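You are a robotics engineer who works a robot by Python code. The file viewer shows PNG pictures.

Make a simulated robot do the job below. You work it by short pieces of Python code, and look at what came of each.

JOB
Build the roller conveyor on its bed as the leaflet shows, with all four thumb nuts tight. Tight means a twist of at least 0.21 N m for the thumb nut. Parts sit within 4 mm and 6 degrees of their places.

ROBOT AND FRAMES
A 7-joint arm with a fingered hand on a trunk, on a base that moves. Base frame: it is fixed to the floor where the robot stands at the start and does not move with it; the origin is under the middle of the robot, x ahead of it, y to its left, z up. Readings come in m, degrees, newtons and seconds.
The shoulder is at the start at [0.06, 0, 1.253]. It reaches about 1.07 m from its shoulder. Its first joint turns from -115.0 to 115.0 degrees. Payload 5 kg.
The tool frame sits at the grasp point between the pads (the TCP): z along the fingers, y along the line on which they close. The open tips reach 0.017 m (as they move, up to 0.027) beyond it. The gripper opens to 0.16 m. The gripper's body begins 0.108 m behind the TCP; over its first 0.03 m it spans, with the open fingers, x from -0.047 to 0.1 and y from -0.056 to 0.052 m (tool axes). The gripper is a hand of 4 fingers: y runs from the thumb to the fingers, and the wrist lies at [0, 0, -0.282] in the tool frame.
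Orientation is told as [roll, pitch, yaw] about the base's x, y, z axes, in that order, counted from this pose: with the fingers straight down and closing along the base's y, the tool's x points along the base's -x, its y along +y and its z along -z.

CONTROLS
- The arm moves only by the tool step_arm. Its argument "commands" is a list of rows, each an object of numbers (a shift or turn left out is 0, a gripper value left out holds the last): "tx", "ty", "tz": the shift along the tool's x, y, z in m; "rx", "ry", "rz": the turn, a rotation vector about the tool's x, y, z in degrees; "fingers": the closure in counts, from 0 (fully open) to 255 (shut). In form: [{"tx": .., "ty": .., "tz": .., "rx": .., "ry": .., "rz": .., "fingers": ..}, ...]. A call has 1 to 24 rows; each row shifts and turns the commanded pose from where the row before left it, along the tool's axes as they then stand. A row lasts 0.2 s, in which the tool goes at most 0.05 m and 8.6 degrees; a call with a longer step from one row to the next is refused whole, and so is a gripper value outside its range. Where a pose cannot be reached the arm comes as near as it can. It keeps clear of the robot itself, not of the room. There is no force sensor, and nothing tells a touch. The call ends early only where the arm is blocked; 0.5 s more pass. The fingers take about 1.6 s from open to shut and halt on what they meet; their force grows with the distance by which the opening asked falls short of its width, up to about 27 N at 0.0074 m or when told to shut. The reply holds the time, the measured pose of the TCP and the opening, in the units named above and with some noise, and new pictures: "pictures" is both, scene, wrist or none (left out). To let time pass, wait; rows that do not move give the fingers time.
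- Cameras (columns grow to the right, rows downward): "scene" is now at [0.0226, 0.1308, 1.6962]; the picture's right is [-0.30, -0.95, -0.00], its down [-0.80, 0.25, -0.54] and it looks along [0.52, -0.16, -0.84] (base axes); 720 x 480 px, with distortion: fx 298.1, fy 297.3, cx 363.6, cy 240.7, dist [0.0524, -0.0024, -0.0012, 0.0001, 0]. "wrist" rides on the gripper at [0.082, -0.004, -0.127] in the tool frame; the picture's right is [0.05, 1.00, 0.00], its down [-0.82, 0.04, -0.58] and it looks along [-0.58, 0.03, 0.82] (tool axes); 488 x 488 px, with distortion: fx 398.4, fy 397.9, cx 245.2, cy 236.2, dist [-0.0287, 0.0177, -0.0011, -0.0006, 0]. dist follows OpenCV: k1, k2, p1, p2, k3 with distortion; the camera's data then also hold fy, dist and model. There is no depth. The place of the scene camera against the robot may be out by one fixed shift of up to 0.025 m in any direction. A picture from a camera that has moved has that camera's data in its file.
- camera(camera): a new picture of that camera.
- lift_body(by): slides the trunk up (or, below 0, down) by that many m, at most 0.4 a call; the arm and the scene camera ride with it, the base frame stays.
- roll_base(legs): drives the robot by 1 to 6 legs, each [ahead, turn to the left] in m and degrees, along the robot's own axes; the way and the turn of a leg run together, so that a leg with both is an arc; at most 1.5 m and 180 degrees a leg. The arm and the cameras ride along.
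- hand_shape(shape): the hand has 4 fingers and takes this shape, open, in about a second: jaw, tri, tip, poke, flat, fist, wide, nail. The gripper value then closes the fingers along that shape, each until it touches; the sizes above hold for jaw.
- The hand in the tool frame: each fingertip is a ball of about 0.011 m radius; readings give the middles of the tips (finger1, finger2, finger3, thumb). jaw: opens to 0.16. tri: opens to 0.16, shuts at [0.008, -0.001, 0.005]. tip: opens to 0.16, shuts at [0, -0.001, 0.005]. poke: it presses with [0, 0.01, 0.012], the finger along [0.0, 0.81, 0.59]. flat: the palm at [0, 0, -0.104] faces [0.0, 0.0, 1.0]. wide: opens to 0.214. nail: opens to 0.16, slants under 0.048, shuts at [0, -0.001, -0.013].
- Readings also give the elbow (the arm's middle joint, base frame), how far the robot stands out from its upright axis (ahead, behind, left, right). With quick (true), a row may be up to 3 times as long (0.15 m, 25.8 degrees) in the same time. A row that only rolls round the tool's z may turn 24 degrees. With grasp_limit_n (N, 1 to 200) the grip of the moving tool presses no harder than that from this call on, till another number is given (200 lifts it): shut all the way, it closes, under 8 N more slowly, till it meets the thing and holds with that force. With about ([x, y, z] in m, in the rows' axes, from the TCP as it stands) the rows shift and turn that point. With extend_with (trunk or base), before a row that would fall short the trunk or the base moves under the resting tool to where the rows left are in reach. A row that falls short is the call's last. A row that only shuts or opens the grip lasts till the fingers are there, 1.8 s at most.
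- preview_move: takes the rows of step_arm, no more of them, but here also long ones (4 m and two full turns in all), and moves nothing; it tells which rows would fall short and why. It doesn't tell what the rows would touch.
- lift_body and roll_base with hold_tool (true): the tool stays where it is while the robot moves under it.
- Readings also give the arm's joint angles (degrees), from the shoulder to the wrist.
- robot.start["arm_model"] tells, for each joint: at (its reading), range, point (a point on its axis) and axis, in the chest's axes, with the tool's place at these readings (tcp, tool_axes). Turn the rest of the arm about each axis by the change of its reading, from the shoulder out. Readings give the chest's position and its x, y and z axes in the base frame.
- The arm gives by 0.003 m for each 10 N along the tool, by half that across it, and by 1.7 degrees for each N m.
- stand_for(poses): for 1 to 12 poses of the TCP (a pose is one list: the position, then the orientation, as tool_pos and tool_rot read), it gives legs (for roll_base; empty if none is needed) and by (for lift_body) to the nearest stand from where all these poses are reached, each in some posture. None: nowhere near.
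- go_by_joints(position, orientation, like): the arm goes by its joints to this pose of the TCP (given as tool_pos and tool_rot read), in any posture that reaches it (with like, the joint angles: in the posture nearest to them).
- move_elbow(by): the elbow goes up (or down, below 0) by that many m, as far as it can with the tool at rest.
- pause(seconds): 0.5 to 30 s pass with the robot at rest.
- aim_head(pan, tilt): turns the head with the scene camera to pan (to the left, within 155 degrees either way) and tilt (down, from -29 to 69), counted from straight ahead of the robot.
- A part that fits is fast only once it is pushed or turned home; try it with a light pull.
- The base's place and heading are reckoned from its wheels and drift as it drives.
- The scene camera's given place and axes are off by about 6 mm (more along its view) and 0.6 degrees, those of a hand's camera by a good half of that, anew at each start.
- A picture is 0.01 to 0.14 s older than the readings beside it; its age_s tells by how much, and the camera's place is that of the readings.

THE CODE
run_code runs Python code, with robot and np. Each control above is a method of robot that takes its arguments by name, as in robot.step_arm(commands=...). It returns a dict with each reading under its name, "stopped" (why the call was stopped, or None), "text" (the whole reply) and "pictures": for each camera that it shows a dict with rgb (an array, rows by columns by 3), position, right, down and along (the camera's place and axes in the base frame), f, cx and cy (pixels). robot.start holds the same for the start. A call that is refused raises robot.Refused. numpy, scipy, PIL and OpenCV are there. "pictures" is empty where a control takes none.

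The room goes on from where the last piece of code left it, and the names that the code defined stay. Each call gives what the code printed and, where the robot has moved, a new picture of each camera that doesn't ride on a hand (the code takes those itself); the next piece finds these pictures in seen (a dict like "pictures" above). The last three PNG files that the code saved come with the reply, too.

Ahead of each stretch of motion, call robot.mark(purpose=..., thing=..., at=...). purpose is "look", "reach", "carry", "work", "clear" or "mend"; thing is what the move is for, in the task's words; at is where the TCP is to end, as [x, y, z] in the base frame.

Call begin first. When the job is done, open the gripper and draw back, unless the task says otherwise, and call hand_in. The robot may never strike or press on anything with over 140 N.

Request:
begin()

```text
The code runs in /workdir/runs/start0.
clock: 0.0
tool_pos: [0.3254, -0.3904, 1.1335]
tool_rot: [0.0, 0.0, 0.0]
opening: 0.1599
shape: jaw
fingertips: [[0.0307, 0.0898, 0.0068], [-0.0004, 0.0895, 0.007], [-0.0294, 0.0904, 0.0071], [0.0001, -0.0912, 0.0039]]
joint angles: [94.1, 18.5, 44.2, 112.5, -33.2, 64.5, -149.8]
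elbow: [0.0764, -0.1537, 1.6111]
trunk travel left (down, up): [-0.862, 0.128]
robot x, y, heading: [-0.0015, 0.0011, -0.0]
stands out: [0.39, 0.302, 0.345, 0.499]
chest position: [0.0003, -0.0001, 1.2521]
chest axes: [[1.0, 0.0, 0.0], [0.0, 1.0, 0.0001], [0.0, -0.0001, 1.0]]
head pan, tilt: [-17.3, 57.2]
at 0 s; pictures: scene
```

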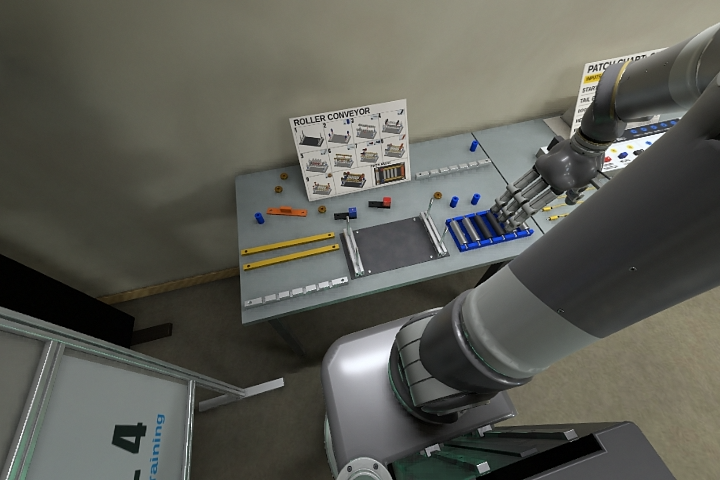

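```python
import numpy as np, cv2
from PIL import Image
print(robot.start.keys())
for k,v in robot.start.items():
    if k not in('pictures','text'): print(k,v)
p=robot.start['pictures']['scene']
print({k:v for k,v in p.items() if k!='rgb'})
im=p['rgb']
Image.fromarray(im[80:340,220:560]).resize((1700,1300),Image.BICUBIC).save('a.png')
print([m for m in dir(robot) if not m.startswith('_')])
```

```text
dict_keys(['stopped', 'text', 'clock', 'tool_pos', 'tool_rot', 'opening', 'shape', 'fingertips', 'joint angles', 'elbow', 'trunk travel left (down, up)', 'robot x, y, heading', 'stands out', 'chest position', 'chest axes', 'head pan, tilt', 'pictures', 'arm_model'])
stopped None
clock 0.0
tool_pos [0.3254, -0.3904, 1.1335]
tool_rot [0.0, 0.0, 0.0]
opening 0.1599
shape jaw
fingertips [[0.0307, 0.0898, 0.0068], [-0.0004, 0.0895, 0.007], [-0.0294, 0.0904, 0.0071], [0.0001, -0.0912, 0.0039]]
joint angles [94.1, 18.5, 44.2, 112.5, -33.2, 64.5, -149.8]
elbow [0.0764, -0.1537, 1.6111]
trunk travel left (down, up) [-0.862, 0.128]
robot x, y, heading [-0.0015, 0.0011, -0.0]
stands out [0.39, 0.302, 0.345, 0.499]
chest position [0.0003, -0.0001, 1.2521]
chest axes [[1.0, 0.0, 0.0], [0.0, 1.0, 0.0001], [0.0, -0.0001, 1.0]]
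head pan, tilt [-17.3, 57.2]
arm_model {'at': [94.07, 18.49, 44.16, 112.52, -33.19, 64.46, -149.76], 'range': [[-112.0, 112.0], [-18.0, 155.0], [-147.0, 147.0], [2.0, 147.0], [-164.0, 164.0], [-164.0, 164.0], [-172.0, 172.0]], 'point': [[0.06, 0.0001, -0.0999], [0.06, 0.0001, 0.0001], [0.0574, -0.0366, 0.1101], [0.0768, -0.151, 0.358], [0.162, -0.243, 0.3171], [0.324, -0.3904, 0.1638], [0.324, -0.3904, 0.0938]], 'axis': [[0.0, -0.0001, -1.0], [0.9975, -0.0709, 0.0], [-0.0225, -0.3162, 0.9484], [0.7624, 0.6082, 0.2209], [0.606, -0.5514, -0.5734], [0.748, 0.4356, -0.5007], [-0.0004, -0.0006, -1.0]], 'slides': [False, False, False, False, False, False, False], 'tcp': [0.3239, -0.3906, -0.1179], 'tool_axes': [[-1.0, 0.0003, 0.0004], [0.0003, 1.0, -0.0006], [-0.0004, -0.0006, -1.0]]}
{'position': array([0.0226, 0.1308, 1.6962]), 'right': array([-2.968e-01, -9.549e-01, -1.000e-04]), 'down': array([-0.8031,  0.2497, -0.541 ]), 'along': array([ 0.5166, -0.1605, -0.841 ]), 'f': 298.1, 'cx': 363.6, 'cy': 240.7, 'fy': 297.3, 'dist': array([ 0.0524, -0.0024, -0.0012,  0.0001,  0.    ]), 'model': 'radial', 'age_s': 0.052}
['Refused', 'start']
at 0 s; pictures: a.png
```

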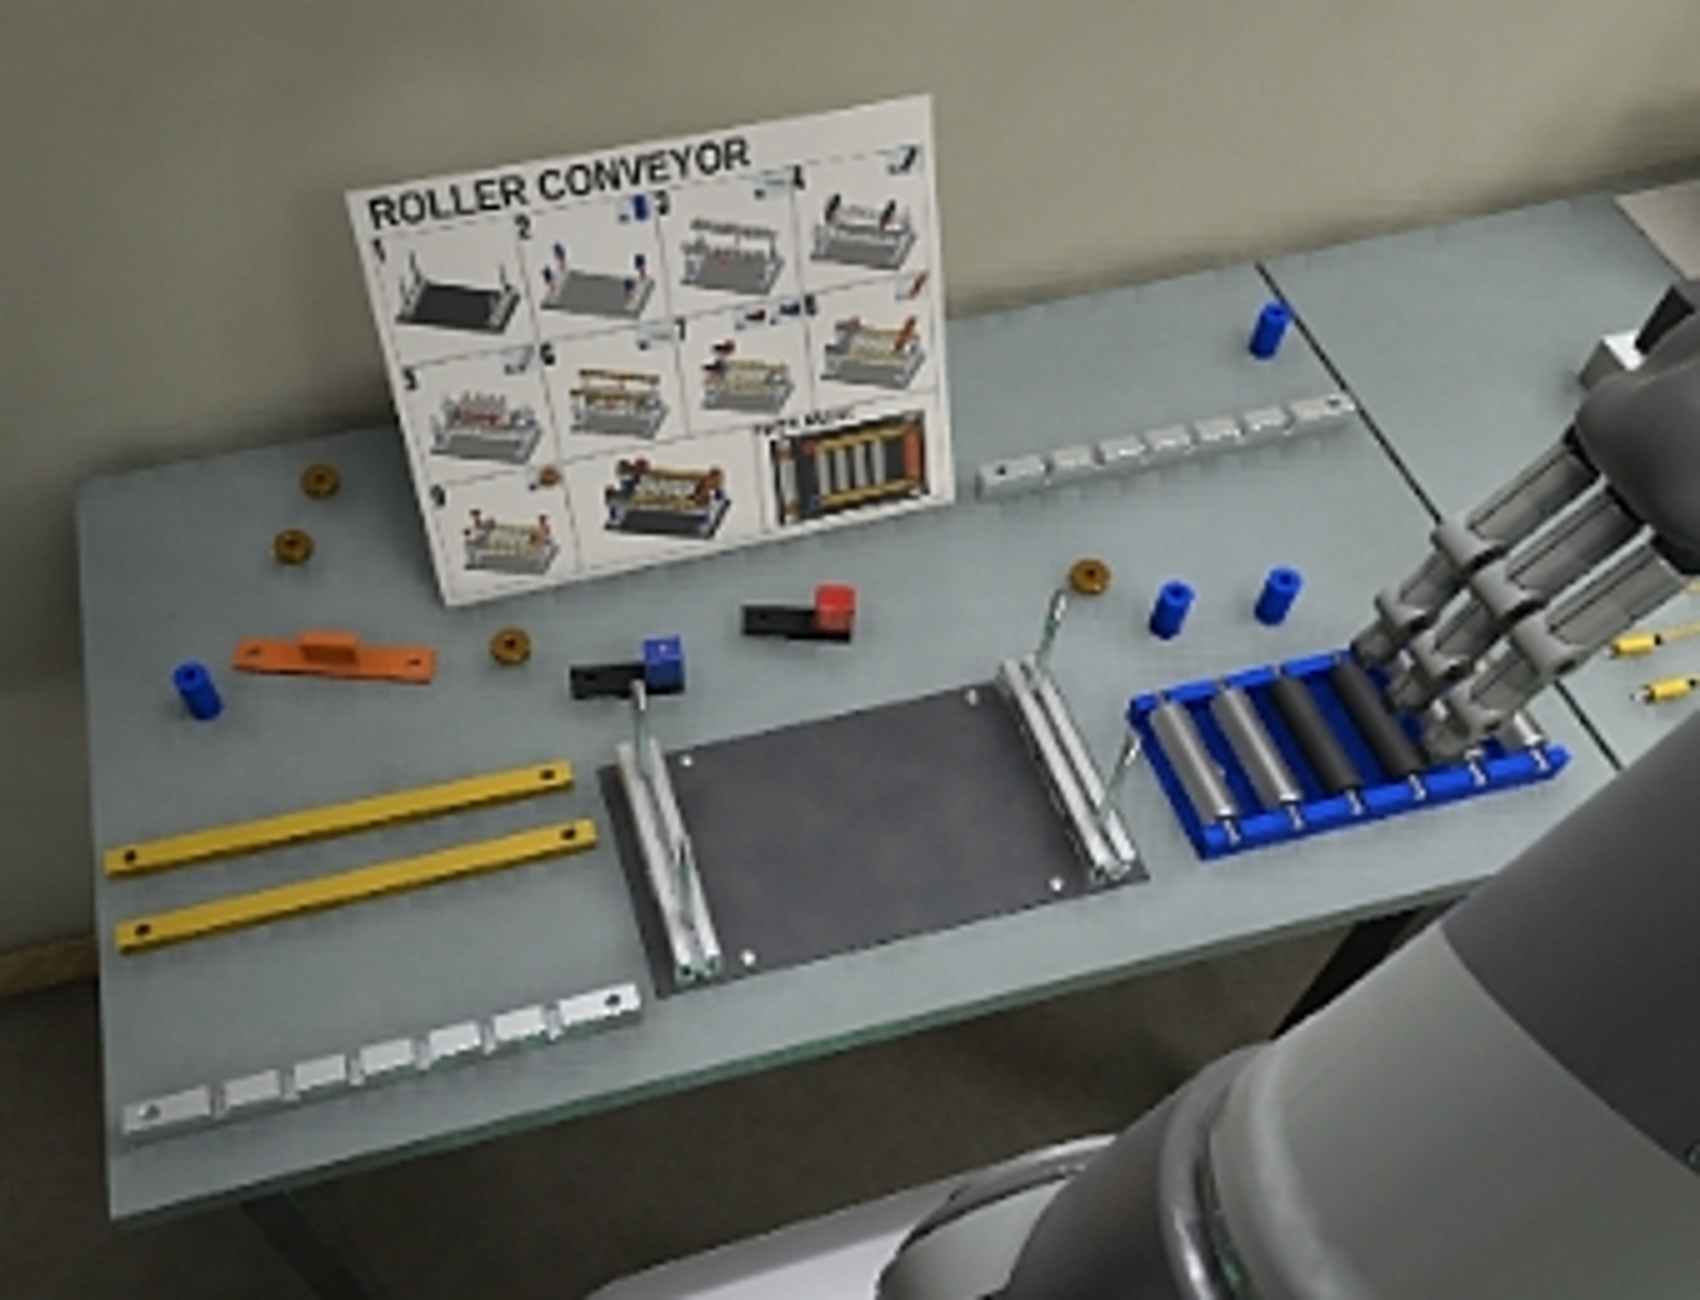

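```python
from scipy.spatial.transform import Rotation as Rot
import pickle, time
r=robot.camera(camera='wrist')
print(r['text'])
w0=r['pictures']['wrist']
print({k:v for k,v in w0.items() if k!='rgb'})
Image.fromarray(w0['rgb']).resize((976,976),Image.BICUBIC).save('w.png')
ims=[robot.camera(camera='scene')['pictures']['scene'] for i in range(8)]
s0=dict(ims[-1]); s0['rgb']=np.mean([i['rgb'] for i in ims],0).astype(np.uint8)
print([np.round(i['position'],4) for i in ims])
Image.fromarray(s0['rgb'][90:210,280:420]).resize((1400,1200),Image.LANCZOS).save('a.png')
```

```text
taken
{'position': array([ 0.2415, -0.394 ,  1.2603]), 'right': array([-0.0516,  0.9987, -0.0011]), 'down': array([0.8158, 0.0428, 0.5766]), 'along': array([ 0.5759,  0.0288, -0.817 ]), 'f': 398.4, 'cx': 245.2, 'cy': 236.2, 'fy': 397.9, 'dist': array([-0.0287,  0.0177, -0.0011, -0.0006,  0.    ]), 'model': 'radial', 'age_s': 0.056}
[array([0.0226, 0.1308, 1.6962]), array([0.0226, 0.1308, 1.6962]), array([0.0226, 0.1308, 1.6962]), array([0.0226, 0.1308, 1.6962]), array([0.0226, 0.1308, 1.6962]), array([0.0226, 0.1308, 1.6962]), array([0.0226, 0.1308, 1.6962]), array([0.0226, 0.1308, 1.6962])]
at 0 s; pictures: w.png, a.png
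```

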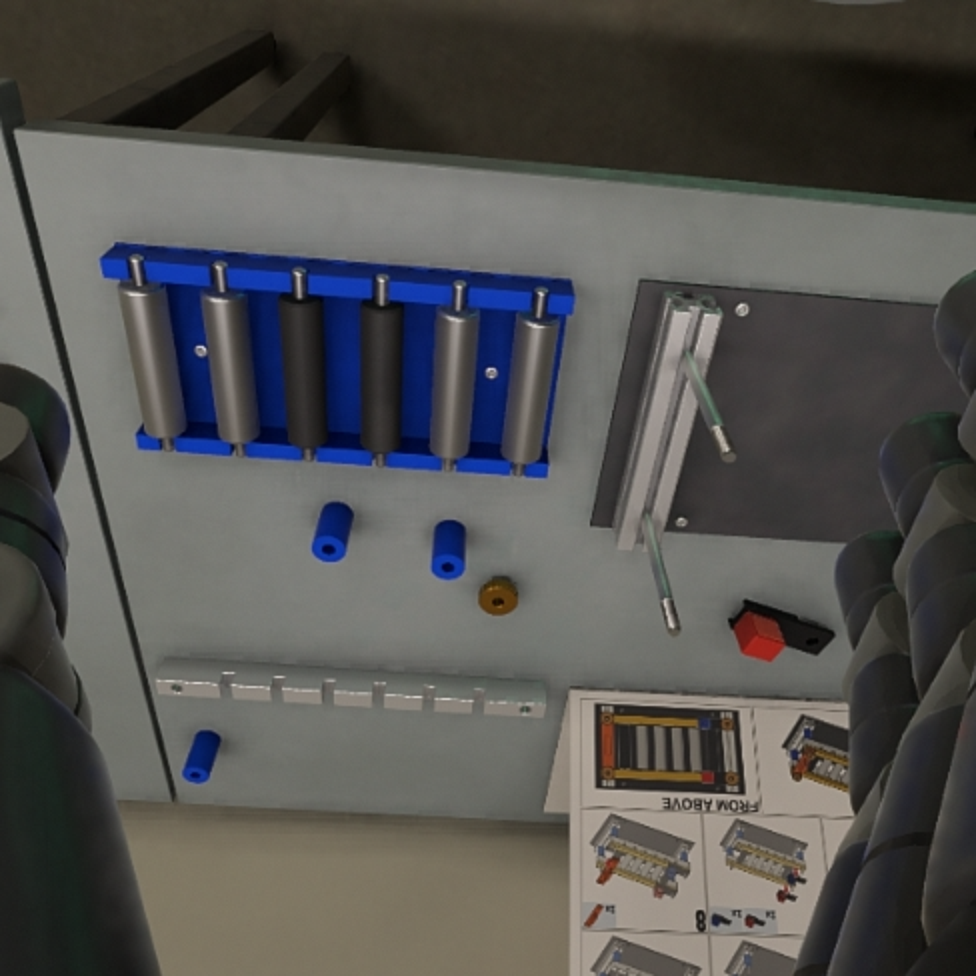

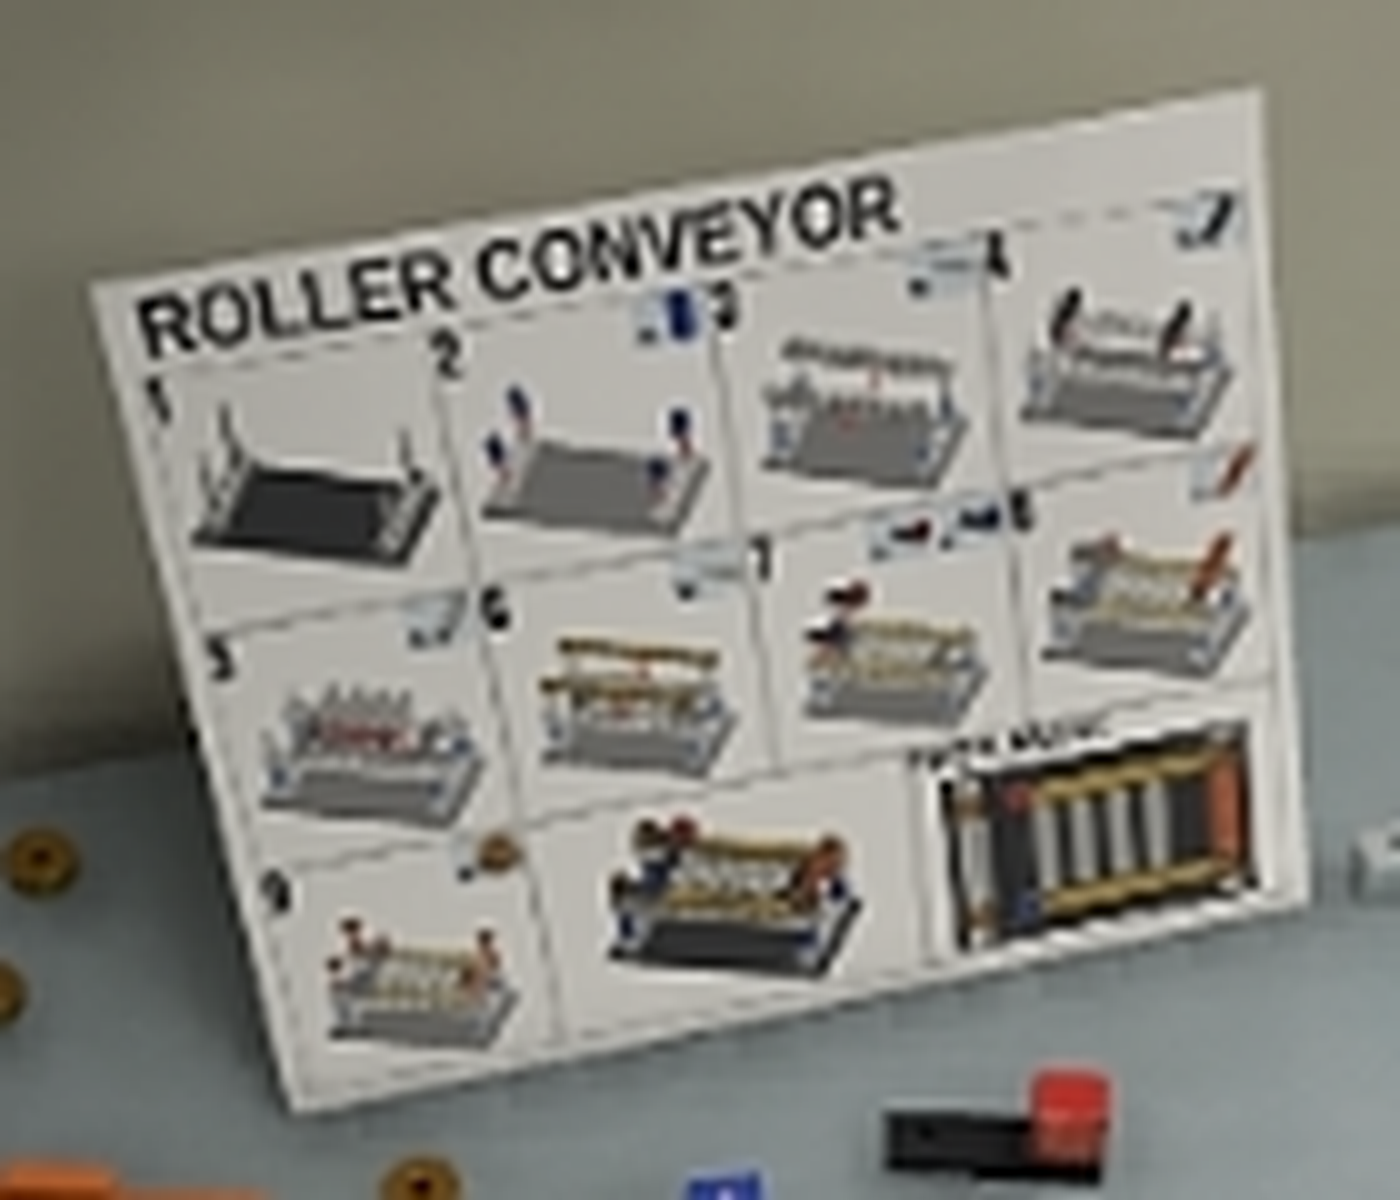

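```python
def Kof(p): return np.array([[p['f'],0,p['cx']],[0,p['fy'],p['cy']],[0,0,1.]])
def Rof(p):
    M=np.array([p['right'],p['down'],p['along']]).T
    U,S,Vt=np.linalg.svd(M); return U@Vt
def ray(p,u,v):
    xy=cv2.undistortPoints(np.array([[[u,v]]],float),Kof(p),np.array(p['dist'],float))[0,0]
    d=Rof(p)@np.array([xy[0],xy[1],1.]); return np.array(p['position'],float),d/np.linalg.norm(d)
def proj(p,P):
    P=np.atleast_2d(np.array(P,float)); Q=(P-p['position'])@Rof(p)
    uv,_=cv2.projectPoints(Q,np.zeros(3),np.zeros(3),Kof(p),np.array(p['dist'],float)); uv=uv[:,0]
    return uv if len(uv)>1 else uv[0]
def onz(p,u,v,z):
    o,d=ray(p,u,v); return o+d*(z-o[2])/d[2]
def tri(obs):
    A=np.zeros((3,3));b=np.zeros(3);L=[]
    for p,u,v in obs:
        o,d=ray(p,u,v);M=np.eye(3)-np.outer(d,d);A+=M;b+=M@o;L.append((o,M))
    X=np.linalg.solve(A,b); return X,[np.linalg.norm(M@(X-o)) for o,M in L]
def avgpic(cam,n=6):
    ims=[robot.camera(camera=cam)['pictures'][cam] for i in range(n)]
    p=dict(ims[-1]); p['rgb']=np.mean([i['rgb'] for i in ims],0).round().astype(np.uint8)
    for k in('position','right','down','along'): p[k]=np.mean([i[k] for i in ims],0)
    return p
def crop(p,u0,v0,u1,v1,s=None,fn='a.png',grid=20,gamma=1.0,pts=None):
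    im=p['rgb'] if isinstance(p,dict) else p
    u0,v0=max(0,int(u0)),max(0,int(v0));u1,v1=min(im.shape[1],int(u1)),min(im.shape[0],int(v1))
    if s is None: s=max(1,int(1200/max(u1-u0,v1-v0)))
    c=im[v0:v1,u0:u1].astype(float)/255
    c=(c**gamma*255).astype(np.uint8)
    c=cv2.resize(c,None,fx=s,fy=s,interpolation=cv2.INTER_CUBIC)
    if grid:
        for u in range(-(-u0//grid)*grid,u1,grid):
            x=int((u-u0+.5)*s); cv2.line(c,(x,0),(x,12),(255,255,0),1); cv2.putText(c,str(u),(x-12,26),0,.45,(255,255,0),1)
        for v in range(-(-v0//grid)*grid,v1,grid):
            y=int((v-v0+.5)*s); cv2.line(c,(0,y),(12,y),(255,255,0),1); cv2.putText(c,str(v),(14,y+4),0,.45,(255,255,0),1)
    if pts is not None:
        for q in np.atleast_2d(pts):
            cv2.circle(c,(int((q[0]-u0+.5)*s),int((q[1]-v0+.5)*s)),2,(255,0,255),-1)
    Image.fromarray(c).save(fn); return s
np.set_printoptions(precision=4,suppress=True,linewidth=160)
w0=avgpic('wrist')
def S(x,y): return (s0,220+x/5-.5,80+y/5-.5)
def W(x,y): return (w0,x/2-.5,y/2-.5)
pairs={'screwNR':(S(1056,884),W(742,310)),'screwFR':(S(972,697),W(682,521)),'nut':(S(1090,573),W(498,601)),
'sp1':(S(1177,590),W(448,567)),'sp2':(S(1284,577),W(328,549)),'sp3':(S(1275,311),W(196,774)),'railh1':(S(1000,468),W(526,709)),'railh2':(S(1333,402),W(177,688)),
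'studNR':(S(1135,735),W(728,456)),'studFR':(S(1061,594),W(674,630)),'bedNR':(S(1149,879),W(640,280)),'leafBR':(S(955,503),W(570,689))}
for k,o in pairs.items():
    X,e=tri(o); print(k,X,np.round(e,4))
```

```text
screwNR [ 0.4309 -0.2345  0.8173] [0.0037 0.0037]
screwFR [ 0.5941 -0.2402  0.8167] [0.0043 0.0043]
nut [ 0.6734 -0.3683  0.8233] [0.0042 0.0042]
sp1 [ 0.6182 -0.4065  0.8495] [0.0051 0.0051]
sp2 [ 0.6089 -0.4895  0.8457] [0.0047 0.0047]
sp3 [ 0.8814 -0.627   0.8427] [0.0041 0.0041]
railh1 [ 0.7868 -0.3391  0.8349] [0.005 0.005]
railh2 [ 0.7776 -0.6282  0.832 ] [0.0038 0.0038]
studNR [ 0.4528 -0.2699  0.9453] [0.0044 0.0044]
studFR [ 0.5726 -0.2739  0.9439] [0.0035 0.0035]
bedNR [ 0.4172 -0.2977  0.8138] [0.004 0.004]
leafBR [ 0.7797 -0.3009  0.8164] [0.0037 0.0037]
at 0 s; pictures: none, as the robot has not moved
```

```python
def so(x,y,z): return onz(*S(x,y),z)
for k,(x,y,z) in {'sp0':(190,672,.85),'nutA':(321,477,.825),'nutB':(293,543,.825),'nutC':(510,643,.825),'stop h1':(254,652,.818),'stop h2':(415,662,.818),
 'blue cube':(662,648,.85),'blue hole':(590,676,.818),'red cube':(835,598,.85),'y1a':(130,857,.825),'y1b':(547,775,.825),'y2a':(143,930,.825),'y2b':(568,834,.825),
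 'r1a':(150,1111,.833),'r1b':(614,1000,.833),'studFL':(638,686,.945),'studNL':(676,840,.945),'screwFL':(686,761,.817),'screwNL':(748,957,.817),'leafBL':(447,606,.815),'tabNL':(112,1218,.812),'tabFL':(78,480,.812)}.items():
    print(k,so(x,y,z))
# leaflet top: assume top edge same y span
for z in (1.0,1.05,1.08,1.1): print(z,so(347,191,z),so(930,95,z))
crop(w0['rgb'][::-1,::-1],40,0,220,150,fn='a.png',grid=0)
crop(w0,280,120,430,340,fn='b.png')
crop(w0,40,110,300,400,fn='c.png')
```

```text
sp0 [0.7627 0.2959 0.85  ]
nutA [0.9541 0.1777 0.825 ]
nutB [0.8896 0.21   0.825 ]
nutC [0.7428 0.0715 0.825 ]
stop h1 [0.796  0.2549 0.818 ]
stop h2 [0.7517 0.1426 0.818 ]
blue cube [ 0.6852 -0.0307  0.85  ]
blue hole [0.7005 0.0215 0.818 ]
red cube [ 0.6925 -0.1661  0.85  ]
y1a [0.6367 0.3572 0.825 ]
y1b [0.6188 0.0734 0.825 ]
y2a [0.5774 0.3544 0.825 ]
y2b [0.5669 0.0713 0.825 ]
r1a [0.4453 0.36   0.833 ]
r1b [0.4327 0.0742 0.833 ]
studFL [0.5858 0.0104 0.945 ]
studNL [0.469  0.0196 0.945 ]
screwFL [ 0.6066 -0.0248  0.817 ]
screwNL [ 0.4442 -0.0191  0.817 ]
leafBL [0.8008 0.1087 0.815 ]
tabNL [0.3945 0.393  0.812 ]
tabFL [1.0203 0.3655 0.812 ]
1.0 [1.0531 0.1015 1.    ] [ 1.0376 -0.3571  1.    ]
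1.05 [0.9791 0.1036 1.05  ] [ 0.9647 -0.3221  1.05  ]
1.08 [0.9347 0.1048 1.08  ] [ 0.9209 -0.301   1.08  ]
1.1 [0.9051 0.1057 1.1   ] [ 0.8918 -0.287   1.1   ]
at 0 s; pictures: a.png, b.png, c.png
```

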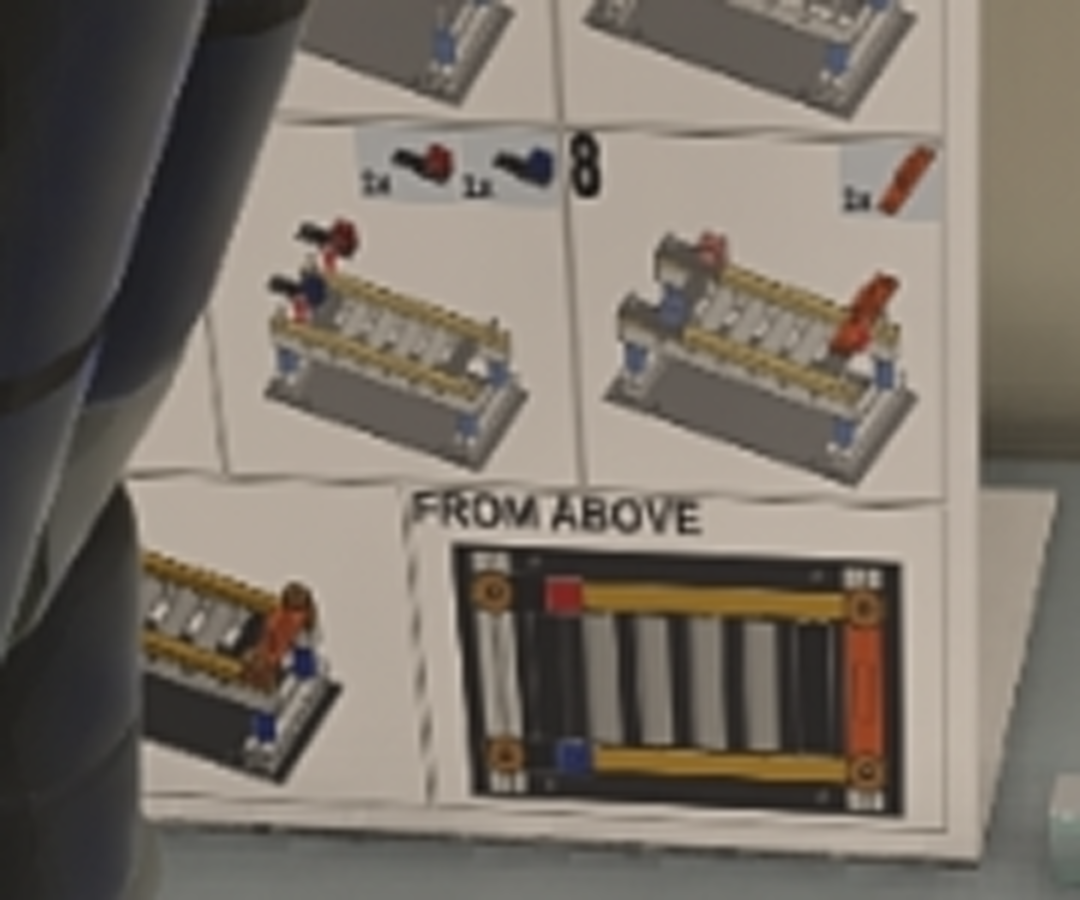

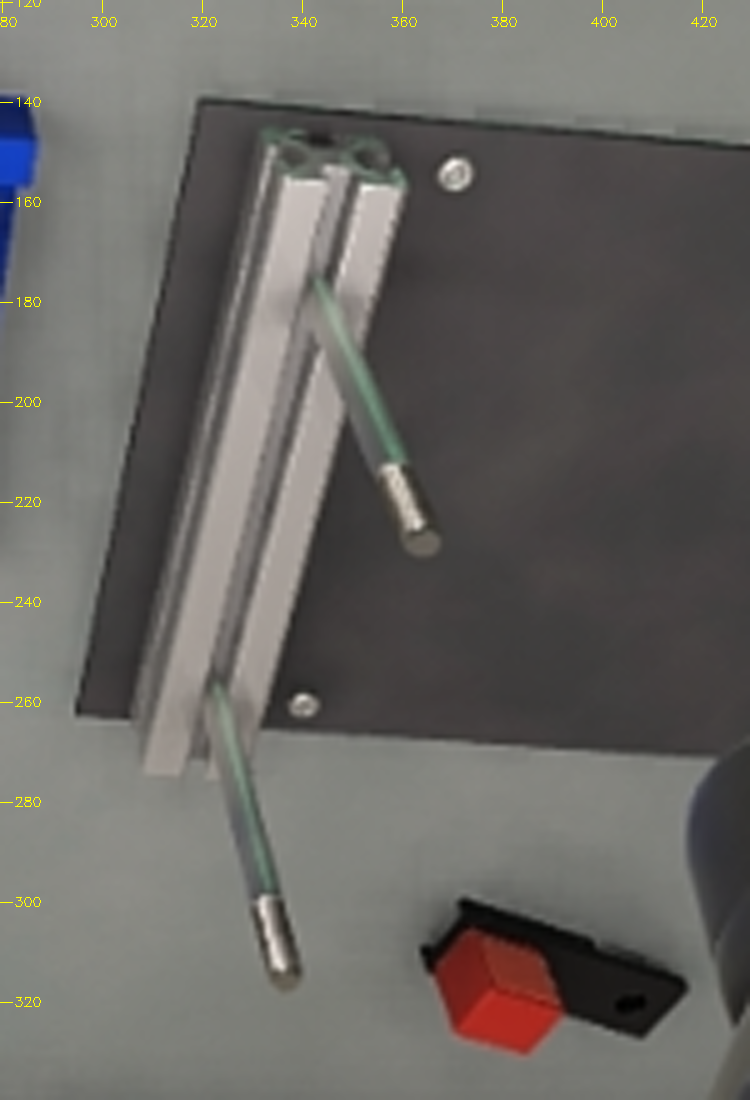

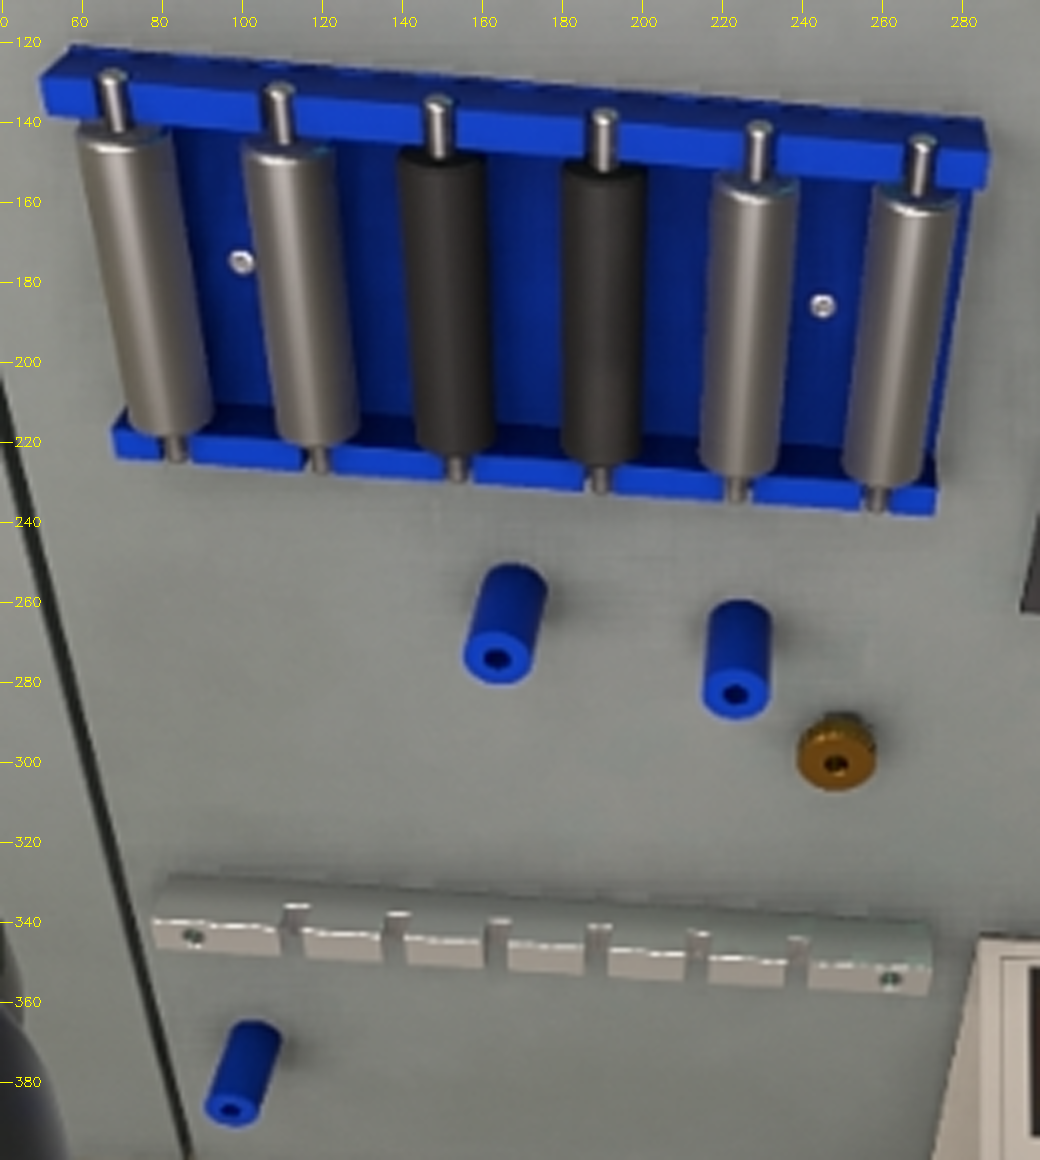

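```python
crop(s0,180,240,560,480,fn='a.png',gamma=0.55)
crop(w0,0,0,488,120,fn='b.png',gamma=0.5,s=3)
for uv in [(312,362),(322,365),(335,340),(370,325),(325,430)]:
    print(uv,[onz(s0,*uv,z)[:2] for z in (0,0.2,0.35,0.5,0.9)])
print('legs',onz(w0,136,17,0),onz(w0,174,28,0),onz(w0,430,1,0.2))
P=lambda x,y,z,yaw=0:[x,y,z,0,0,yaw]
allp=[P(.618,-.407,.84),P(.763,.296,.84),P(.782,-.483,.825,90),P(.954,.178,.825),P(.469,.02,.95),P(.453,-.27,.95),P(.44,.22,.825,90),P(.47,-.6,.84)]
for ps in (allp,allp+[P(.881,-.627,.84)],[P(.881,-.627,.84)]):
    r=robot.stand_for(poses=ps); print(r['text'])
```

```text
(312, 362) [array([0.4109, 0.2978]), array([0.3651, 0.2781]), array([0.3308, 0.2633]), array([0.2964, 0.2486]), array([0.2049, 0.2092])]
(322, 365) [array([0.3804, 0.2504]), array([0.3382, 0.2363]), array([0.3065, 0.2257]), array([0.2749, 0.2152]), array([0.1905, 0.187 ])]
(335, 340) [array([0.4846, 0.1534]), array([0.4301, 0.1508]), array([0.3893, 0.1488]), array([0.3484, 0.1468]), array([0.2395, 0.1414])]
(370, 325) [array([ 0.506 , -0.0575]), array([ 0.449 , -0.0353]), array([ 0.4063, -0.0187]), array([ 0.3635, -0.002 ]), array([0.2495, 0.0424])]
(325, 430) [array([0.0979, 0.299 ]), array([0.089 , 0.2791]), array([0.0823, 0.2643]), array([0.0757, 0.2494]), array([0.0579, 0.2097])]
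legs [ 0.3945 -0.6938  0.    ] [ 0.4171 -0.5887  0.    ] [0.301  0.0365 0.2   ]
legs: None
by: None
legs: None
by: None
legs: [[0.0, -31.0], [0.4373, 0.0], [0.0, 31.0]]
by: 0.0
at 0 s; pictures: scene, a.png, b.png
```

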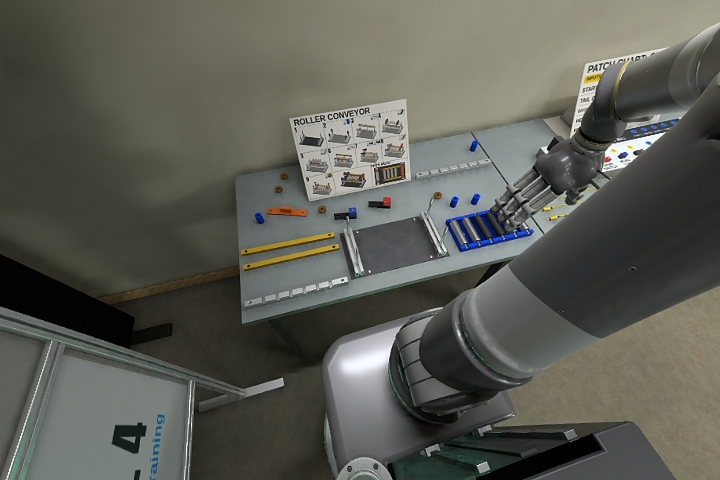

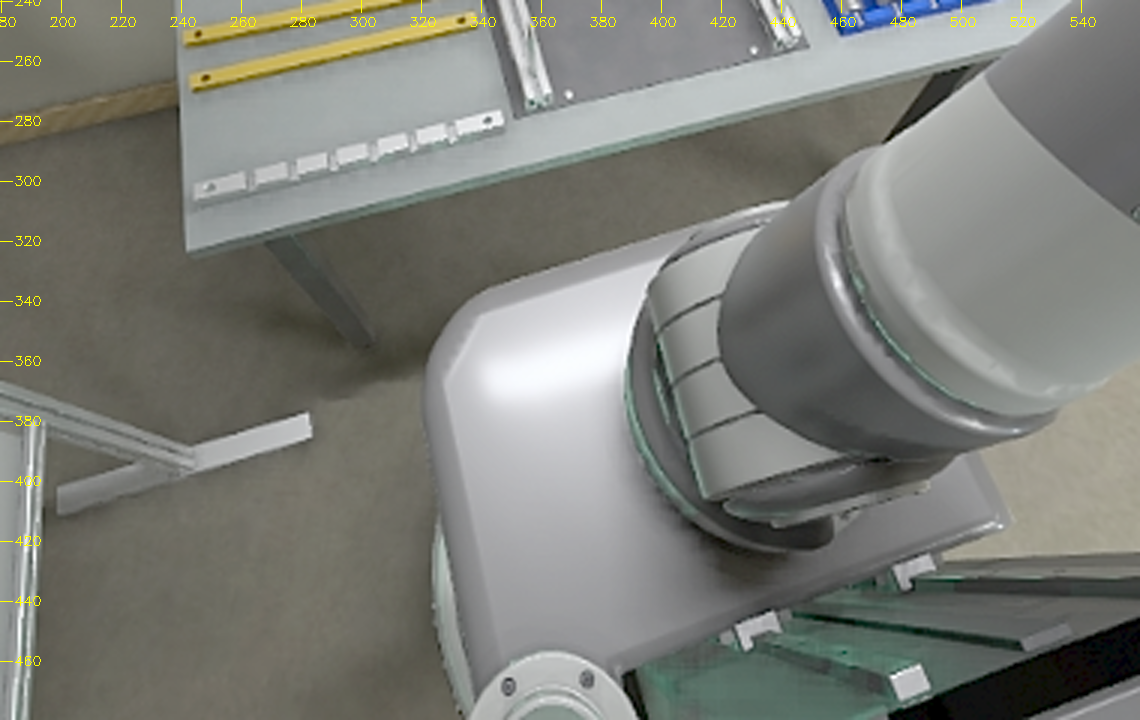

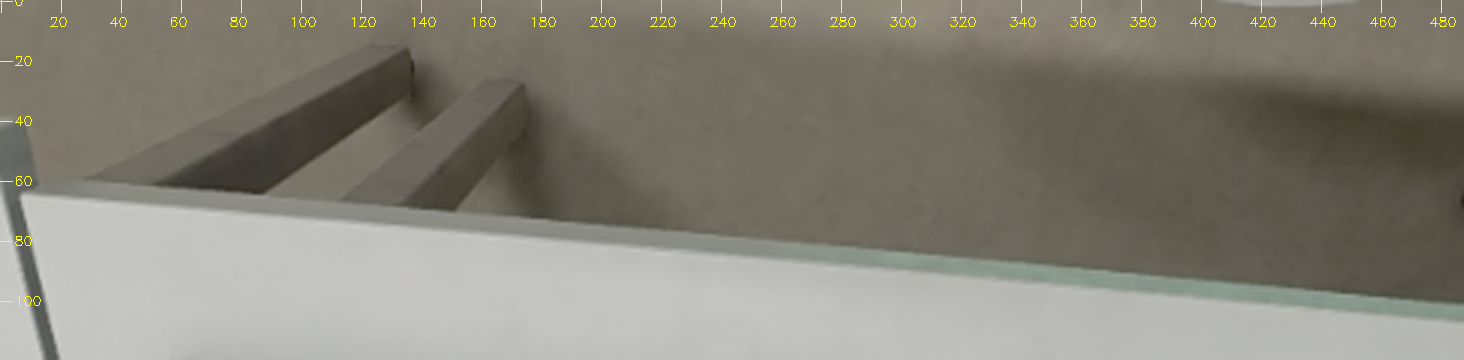

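```python
AM=robot.start['arm_model']
q0=np.array(AM['at']);JP=np.array(AM['point']);JA=np.array(AM['axis']);JA/=np.linalg.norm(JA,axis=1)[:,None];JR=np.array(AM['range'])
R0=np.diag([-1.,1,-1])
def fk(q):
    R=np.eye(3);t=np.zeros(3);pts=[]
    for i in range(7):
        pts.append(R@JP[i]+t)
        Ri=Rot.from_rotvec(JA[i]*np.radians(q[i]-q0[i])).as_matrix()
        t=R@(JP[i]-Ri@JP[i])+t;R=R@Ri
    return R@np.array(AM['tcp'])+t,R@np.array(AM['tool_axes']).T,pts
def rpy2R(rpy): return Rot.from_euler('xyz',rpy,degrees=True).as_matrix()@R0
def R2rpy(R): return Rot.from_matrix(R@R0.T).as_euler('xyz',degrees=True)
def row_between(p,R,p2,R2):
    t=R.T@(np.array(p2)-p);r=Rot.from_matrix(R.T@R2).as_rotvec(degrees=True)
    return dict(tx=float(t[0]),ty=float(t[1]),tz=float(t[2]),rx=float(r[0]),ry=float(r[1]),rz=float(r[2]))
cur_p=np.array(robot.start['tool_pos']);cur_R=rpy2R(robot.start['tool_rot'])
def prev(poses,p=None,R=None):
    p=cur_p if p is None else p;R=cur_R if R is None else R;rows=[]
    for P_ in poses:
        p2=np.array(P_[:3],float);R2=rpy2R(P_[3:]);rows.append(row_between(p,R,p2,R2));p,R=p2,R2
    return robot.preview_move(commands=rows)
for bx in (0.10,0.16):
  for nm,P_ in dict(NL=[.469,.02,.96,0,0,0],NLlow=[.469,.02,.86,0,0,0],rail=[.46,-.125,.88,0,0,90],railm=[.46,-.125,.88,0,0,-90],nutA=[.954,.178,.825,0,0,0],frail=[.782,-.483,.825,0,0,-90]).items():
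    Q=list(P_);Q[0]-=bx
    r=prev([[Q[0],Q[1],1.05]+Q[3:],Q]);print(bx,nm,r['text'])
```

```text
0.1 NL every row is in reach
fingertips at the last pose, as now bent (base frame): [[0.338, 0.11, 0.954], [0.368, 0.11, 0.954], [0.398, 0.11, 0.954], [0.368, -0.072, 0.957]]
0.1 NLlow every row is in reach
fingertips at the last pose, as now bent (base frame): [[0.338, 0.11, 0.854], [0.368, 0.11, 0.854], [0.398, 0.11, 0.854], [0.368, -0.072, 0.857]]
0.1 rail every row is in reach
fingertips at the last pose, as now bent (base frame): [[0.269, -0.155, 0.874], [0.269, -0.125, 0.874], [0.269, -0.095, 0.874], [0.451, -0.125, 0.877]]
0.1 railm every row is in reach
fingertips at the last pose, as now bent (base frame): [[0.449, -0.095, 0.874], [0.449, -0.125, 0.874], [0.449, -0.155, 0.874], [0.267, -0.125, 0.877]]
0.1 nutA would fall short: row 1, 2 (row 1: the arm is stretched; short by 0.042 m and 0.0 degrees; no clear posture reaches the last pose from here; it does with the base 0.1 m ahead and 0.0 to the left and the trunk moved by -0.15; it does with the tool turned by [21.0, -21.0, 0.0] degrees about the base axes; with extend_with the robot looks for a place from which the rows are in reach)
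fingertips at the last pose, as now bent (base frame): [[0.823, 0.267, 0.818], [0.853, 0.267, 0.818], [0.883, 0.267, 0.818], [0.853, 0.085, 0.822]]
0.1 frail would fall short: row 1, 2 (row 1: the arm is stretched; short by 0.006 m and 1.0 degrees; the last pose is in reach with the trunk moved by -0.15 m; with extend_with the robot looks for a place from which the rows are in reach)
fingertips at the last pose, as now bent (base frame): [[0.77, -0.454, 0.819], [0.77, -0.484, 0.819], [0.77, -0.514, 0.819], [0.588, -0.483, 0.822]]
0.16 NL would fall short: row 1, 2 (row 1: joint 4 at its end (1 is at the shoulder); short by 0.141 m and 0.0 degrees; the last pose is in reach with the trunk moved by -0.2 m; with extend_with the robot looks for a place from which the rows are in reach)
fingertips at the last pose, as now bent (base frame): [[0.278, 0.11, 0.954], [0.308, 0.11, 0.954], [0.338, 0.11, 0.954], [0.308, -0.072, 0.957]]
0.16 NLlow would fall short: row 1, 2 (row 1: joint 4 at its end (1 is at the shoulder); short by 0.141 m and 0.0 degrees; the last pose is in reach with the trunk moved by 0.1 m; with extend_with the robot looks for a place from which the rows are in reach)
fingertips at the last pose, as now bent (base frame): [[0.278, 0.11, 0.854], [0.308, 0.11, 0.854], [0.338, 0.11, 0.854], [0.308, -0.072, 0.857]]
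0.16 rail would fall short: row 1, 2 (row 1: joint 1, 7 at its end (1 is at the shoulder); short by 0.161 m and 52.0 degrees; the last pose is in reach with the trunk moved by 0.05 m; with extend_with the robot looks for a place from which the rows are in reach)
fingertips at the last pose, as now bent (base frame): [[0.209, -0.155, 0.874], [0.209, -0.125, 0.874], [0.209, -0.095, 0.874], [0.391, -0.125, 0.877]]
0.16 railm would fall short: row 1, 2 (row 1: joint 4 at its end (1 is at the shoulder); short by 0.027 m and 8.0 degrees; the last pose is in reach with the trunk moved by 0.05 m; with extend_with the robot looks for a place from which the rows are in reach)
fingertips at the last pose, as now bent (base frame): [[0.389, -0.095, 0.874], [0.389, -0.125, 0.874], [0.389, -0.155, 0.874], [0.207, -0.125, 0.877]]
0.16 nutA every row is in reach
fingertips at the last pose, as now bent (base frame): [[0.763, 0.267, 0.818], [0.793, 0.267, 0.818], [0.823, 0.267, 0.818], [0.793, 0.085, 0.822]]
0.16 frail every row is in reach
fingertips at the last pose, as now bent (base frame): [[0.71, -0.453, 0.819], [0.71, -0.483, 0.819], [0.71, -0.513, 0.819], [0.528, -0.483, 0.822]]
at 0 s; pictures: scene
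```

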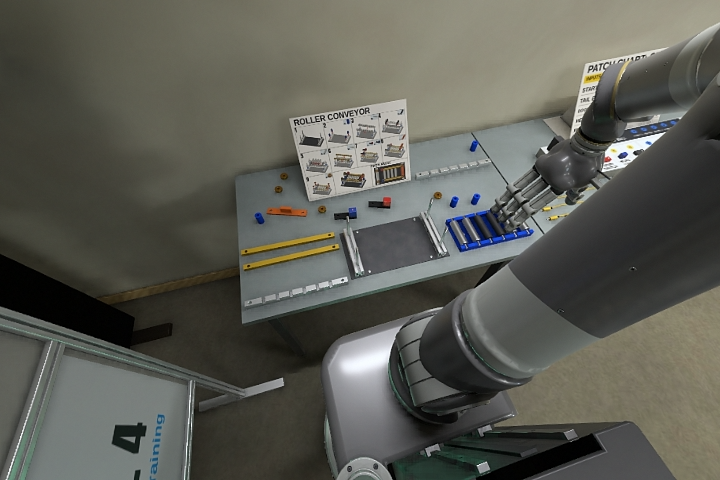

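```python
from scipy.spatial.transform import Slerp
# nominal mount (from the first wrist picture and the arm model), so the camera data give the TCP pose
Rt0=np.array(AM['tool_axes']).T; U_,_,V_=np.linalg.svd(Rt0); Rt0=U_@V_
pt0=np.array(AM['tcp'])+np.array(robot.start['chest position'])
print('mount',Rt0.T@(w0['position']-pt0)); RM=Rt0.T@Rof(w0); print(RM)
ws=[robot.camera(camera='wrist') for i in range(4)]
print([w['pictures']['wrist']['position'] for w in ws]); print(ws[0].keys())
ST=dict(p=np.array(pt0),R=R0.copy(),f=0,last=robot.start)   # commanded pose as I track it
LOG=[];PICS={'s0':s0,'w0':w0}
def plan(wps,v=0.04,w=7.5,blend=0.05,acc=0.014,vend=None,p=None,R=None):
    """wps: list of (pos,R). Rounded polyline, eased in and out. Returns poses, one per row."""
    Ps=[ST['p'] if p is None else p]+[np.array(a,float) for a,b in wps]; Rs=[ST['R'] if R is None else R]
    for a,b in wps: Rs.append(Rs[-1] if b is None else (rpy2R(b) if np.ndim(b)==1 else b))
    L=[max(np.linalg.norm(Ps[i+1]-Ps[i]),np.degrees(Rot.from_matrix(Rs[i].T@Rs[i+1]).magnitude())*v/w,1e-6) for i in range(len(wps))]
    c=np.r_[0,np.cumsum(L)]; sl=Slerp(c,Rot.from_matrix(Rs))
    lin=lambda s:np.array([np.interp(s,c,[q[k] for q in Ps]) for k in range(3)])
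    bl=[0]+[min(blend if np.isscalar(blend) else blend[i-1],L[i-1]*.5,L[i]*.5) for i in range(1,len(wps))]+[0]
    def pos(s):
        for i in range(1,len(wps)):
            b=bl[i]
            if b>0 and abs(s-c[i])<b:
                t=(s-c[i]+b)/(2*b); return (1-t)**2*lin(c[i]-b)+2*t*(1-t)*Ps[i]+t*t*lin(c[i]+b)
        return lin(s)
    T=c[-1]; ss=np.linspace(0,T,800); ae=acc if vend is None else vend
    vv=np.minimum(v,np.minimum(np.sqrt(2*acc*(ss+1e-5)),np.sqrt(2*ae*(T-ss+1e-5))))
    tt=np.r_[0,np.cumsum(np.diff(ss)/(.5*(vv[1:]+vv[:-1])))]; n=max(1,int(np.ceil(tt[-1])))
    sv=np.interp(np.arange(1,n+1)*tt[-1]/n,tt,ss); sv[-1]=T
    return [(pos(s),sl(min(s,T)).as_matrix()) for s in sv]
def mkrows(poses,f=None,f_from=0.0,f_to=0.0):
    p,R=ST['p'],ST['R'];rows=[]
    for i,(p2,R2) in enumerate(poses):
        r=row_between(p,R,p2,R2);p,R=p2,R2
        if f is not None and i>=f_from*len(poses): r['fingers']=float(f)
        rows.append(r)
    return rows
def show(r):
    print('t',r['clock'],'pos',r['tool_pos'],'rot',r['tool_rot'],'open',r['opening'],'q',r['joint angles'],'chest z',r['chest position'][2],'stopped',r['stopped'])
def runrows(rows,poses,**kw):
    for k in range(0,len(rows),24):
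        r=robot.step_arm(commands=rows[k:k+24],**kw);ST['last']=r;LOG.append(r['text'])
        ST['p'],ST['R']=poses[min(k+24,len(rows))-1]
        if r['stopped'] or 'short' in r['text']: print('!!',r['text']);break
    show(r);return r
def check(rows):
    if len(rows)>24:
        idx=np.unique(np.linspace(0,len(rows),25).astype(int));p=np.zeros(3);R=np.eye(3);Q=[(p,R)]
        for r in rows:
            p=p+R@np.array([r.get('tx',0),r.get('ty',0),r.get('tz',0)]);R=R@Rot.from_rotvec([r.get('rx',0),r.get('ry',0),r.get('rz',0)],degrees=True).as_matrix();Q.append((p,R))
        rows=[row_between(*Q[a],*Q[b]) for a,b in zip(idx[:-1],idx[1:])]
    return robot.preview_move(commands=rows)['text']
def move(wps,f=None,f_from=0.0,dry=False,kw={},**pk):
    poses=plan(wps,**pk);rows=mkrows(poses,f,f_from);t=check(rows)
    if dry: print(len(rows),t);return
    if not t.startswith('every row'): raise RuntimeError(t)
    if f is not None: ST['f']=f
    return runrows(rows,poses,**kw)
def snap(name,n=5,save=True):
    p=avgpic('wrist',n);p['rd']={k:v for k,v in ST['last'].items() if k not in('pictures','text')};p['cmd']=(ST['p'].copy(),ST['R'].copy());PICS[name]=p
    if save: Image.fromarray(p['rgb']).resize((976,976),Image.BICUBIC).save(name+'.png')
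    return p
print(rpy2R([0,-15,0])[:,2])
move([([0.50,-0.12,1.12],[0,0,0])],dry=True)
move([([0.64,-0.10,1.11],[0,-15,0])],dry=True)
```

```text
mount [ 0.0827 -0.0034 -0.1261]
[[ 0.0519 -0.8156 -0.5762]
 [ 0.9987  0.0427  0.0295]
 [ 0.0005 -0.577   0.8168]]
[array([ 0.2415, -0.394 ,  1.2603]), array([ 0.2415, -0.394 ,  1.2603]), array([ 0.2415, -0.394 ,  1.2603]), array([ 0.2415, -0.394 ,  1.2603])]
dict_keys(['stopped', 'text', 'taken', 'pictures'])
[ 0.2588  0.     -0.9659]
11 every row is in reach
fingertips at the last pose, as now bent (base frame): [[0.47, -0.03, 1.113], [0.5, -0.03, 1.113], [0.53, -0.03, 1.113], [0.5, -0.212, 1.116]]
14 every row is in reach
fingertips at the last pose, as now bent (base frame): [[0.613, -0.01, 1.095], [0.642, -0.01, 1.103], [0.671, -0.01, 1.111], [0.641, -0.192, 1.106]]
at 0 s; pictures: scene
```

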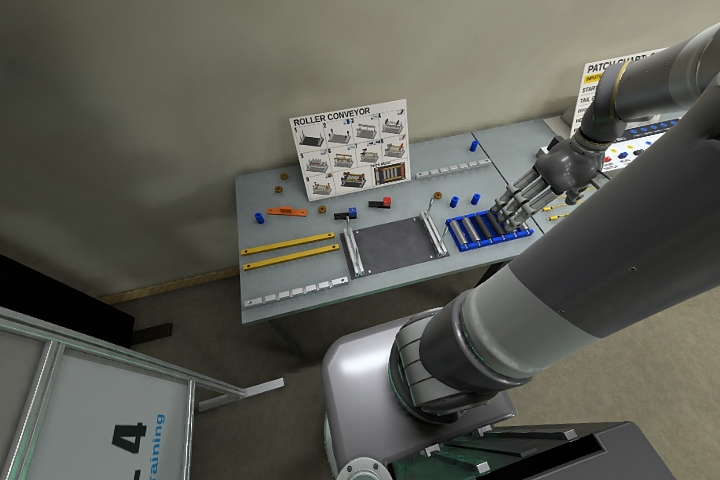

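```python
robot.mark(purpose='look',thing='leaflet',at=[0.64,-0.10,1.11])
r=robot.hand_shape(shape='tip');ST['last']=r;print(r['text'])
r=move([([0.46,-0.14,1.12],[0,0,0])]);print(r['text'])
w1=snap('w1');print(w1['position'],Rof(w1)@RM.T)
```

```text
clock: 0.9
tool_pos: [0.3254, -0.3904, 1.1335]
tool_rot: [0.0, 0.0, 0.0]
opening: 0.1599
shape: tip
fingertips: [[0.0298, 0.1243, -0.0143], [-0.0004, 0.0895, 0.007], [-0.0299, 0.1237, -0.0147], [-0.0005, -0.0934, 0.0034]]
joint angles: [94.1, 18.5, 44.2, 112.5, -33.2, 64.5, -149.8]
elbow: [0.0764, -0.1537, 1.6111]
trunk travel left (down, up): [-0.862, 0.128]
robot x, y, heading: [-0.0015, 0.0011, -0.0]
stands out: [0.39, 0.302, 0.345, 0.499]
chest position: [0.0003, -0.0001, 1.2521]
chest axes: [[1.0, 0.0, 0.0], [0.0, 1.0, 0.0001], [0.0, -0.0001, 1.0]]
head pan, tilt: [-17.3, 57.2]
t 3.3 pos [0.4606, -0.1409, 1.1193] rot [-0.1, 0.1, -0.1] open 0.1599 q [67.7, 14.6, 53.6, 121.4, -31.3, 59.5, -111.1] chest z 1.2517 stopped None
clock: 3.3
tool_pos: [0.4606, -0.1409, 1.1193]
tool_rot: [-0.1, 0.1, -0.1]
opening: 0.1599
shape: tip
fingertips: [[0.0298, 0.1243, -0.0143], [0.0005, 0.0897, 0.0059], [-0.0299, 0.1237, -0.0147], [-0.0005, -0.0934, 0.0034]]
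joint angles: [67.7, 14.6, 53.6, 121.4, -31.3, 59.5, -111.1]
elbow: [0.1358, -0.1013, 1.6197]
joints allow a turn about the tool's z of: [290.0, -80.0]
trunk travel left (down, up): [-0.862, 0.128]
robot x, y, heading: [-0.0015, 0.0011, -0.0]
stands out: [0.521, 0.302, 0.345, 0.345]
chest position: [0.0003, -0.0001, 1.2517]
chest axes: [[1.0, 0.0, 0.0], [0.0, 1.0, 0.0001], [0.0, -0.0001, 1.0]]
head pan, tilt: [-17.3, 57.2]
[ 0.3795 -0.1431  1.2468] [[-1.      0.0006 -0.0025]
 [ 0.0006  1.     -0.0023]
 [ 0.0025 -0.0023 -1.    ]]
at 3 s; pictures: scene, w1.png
```

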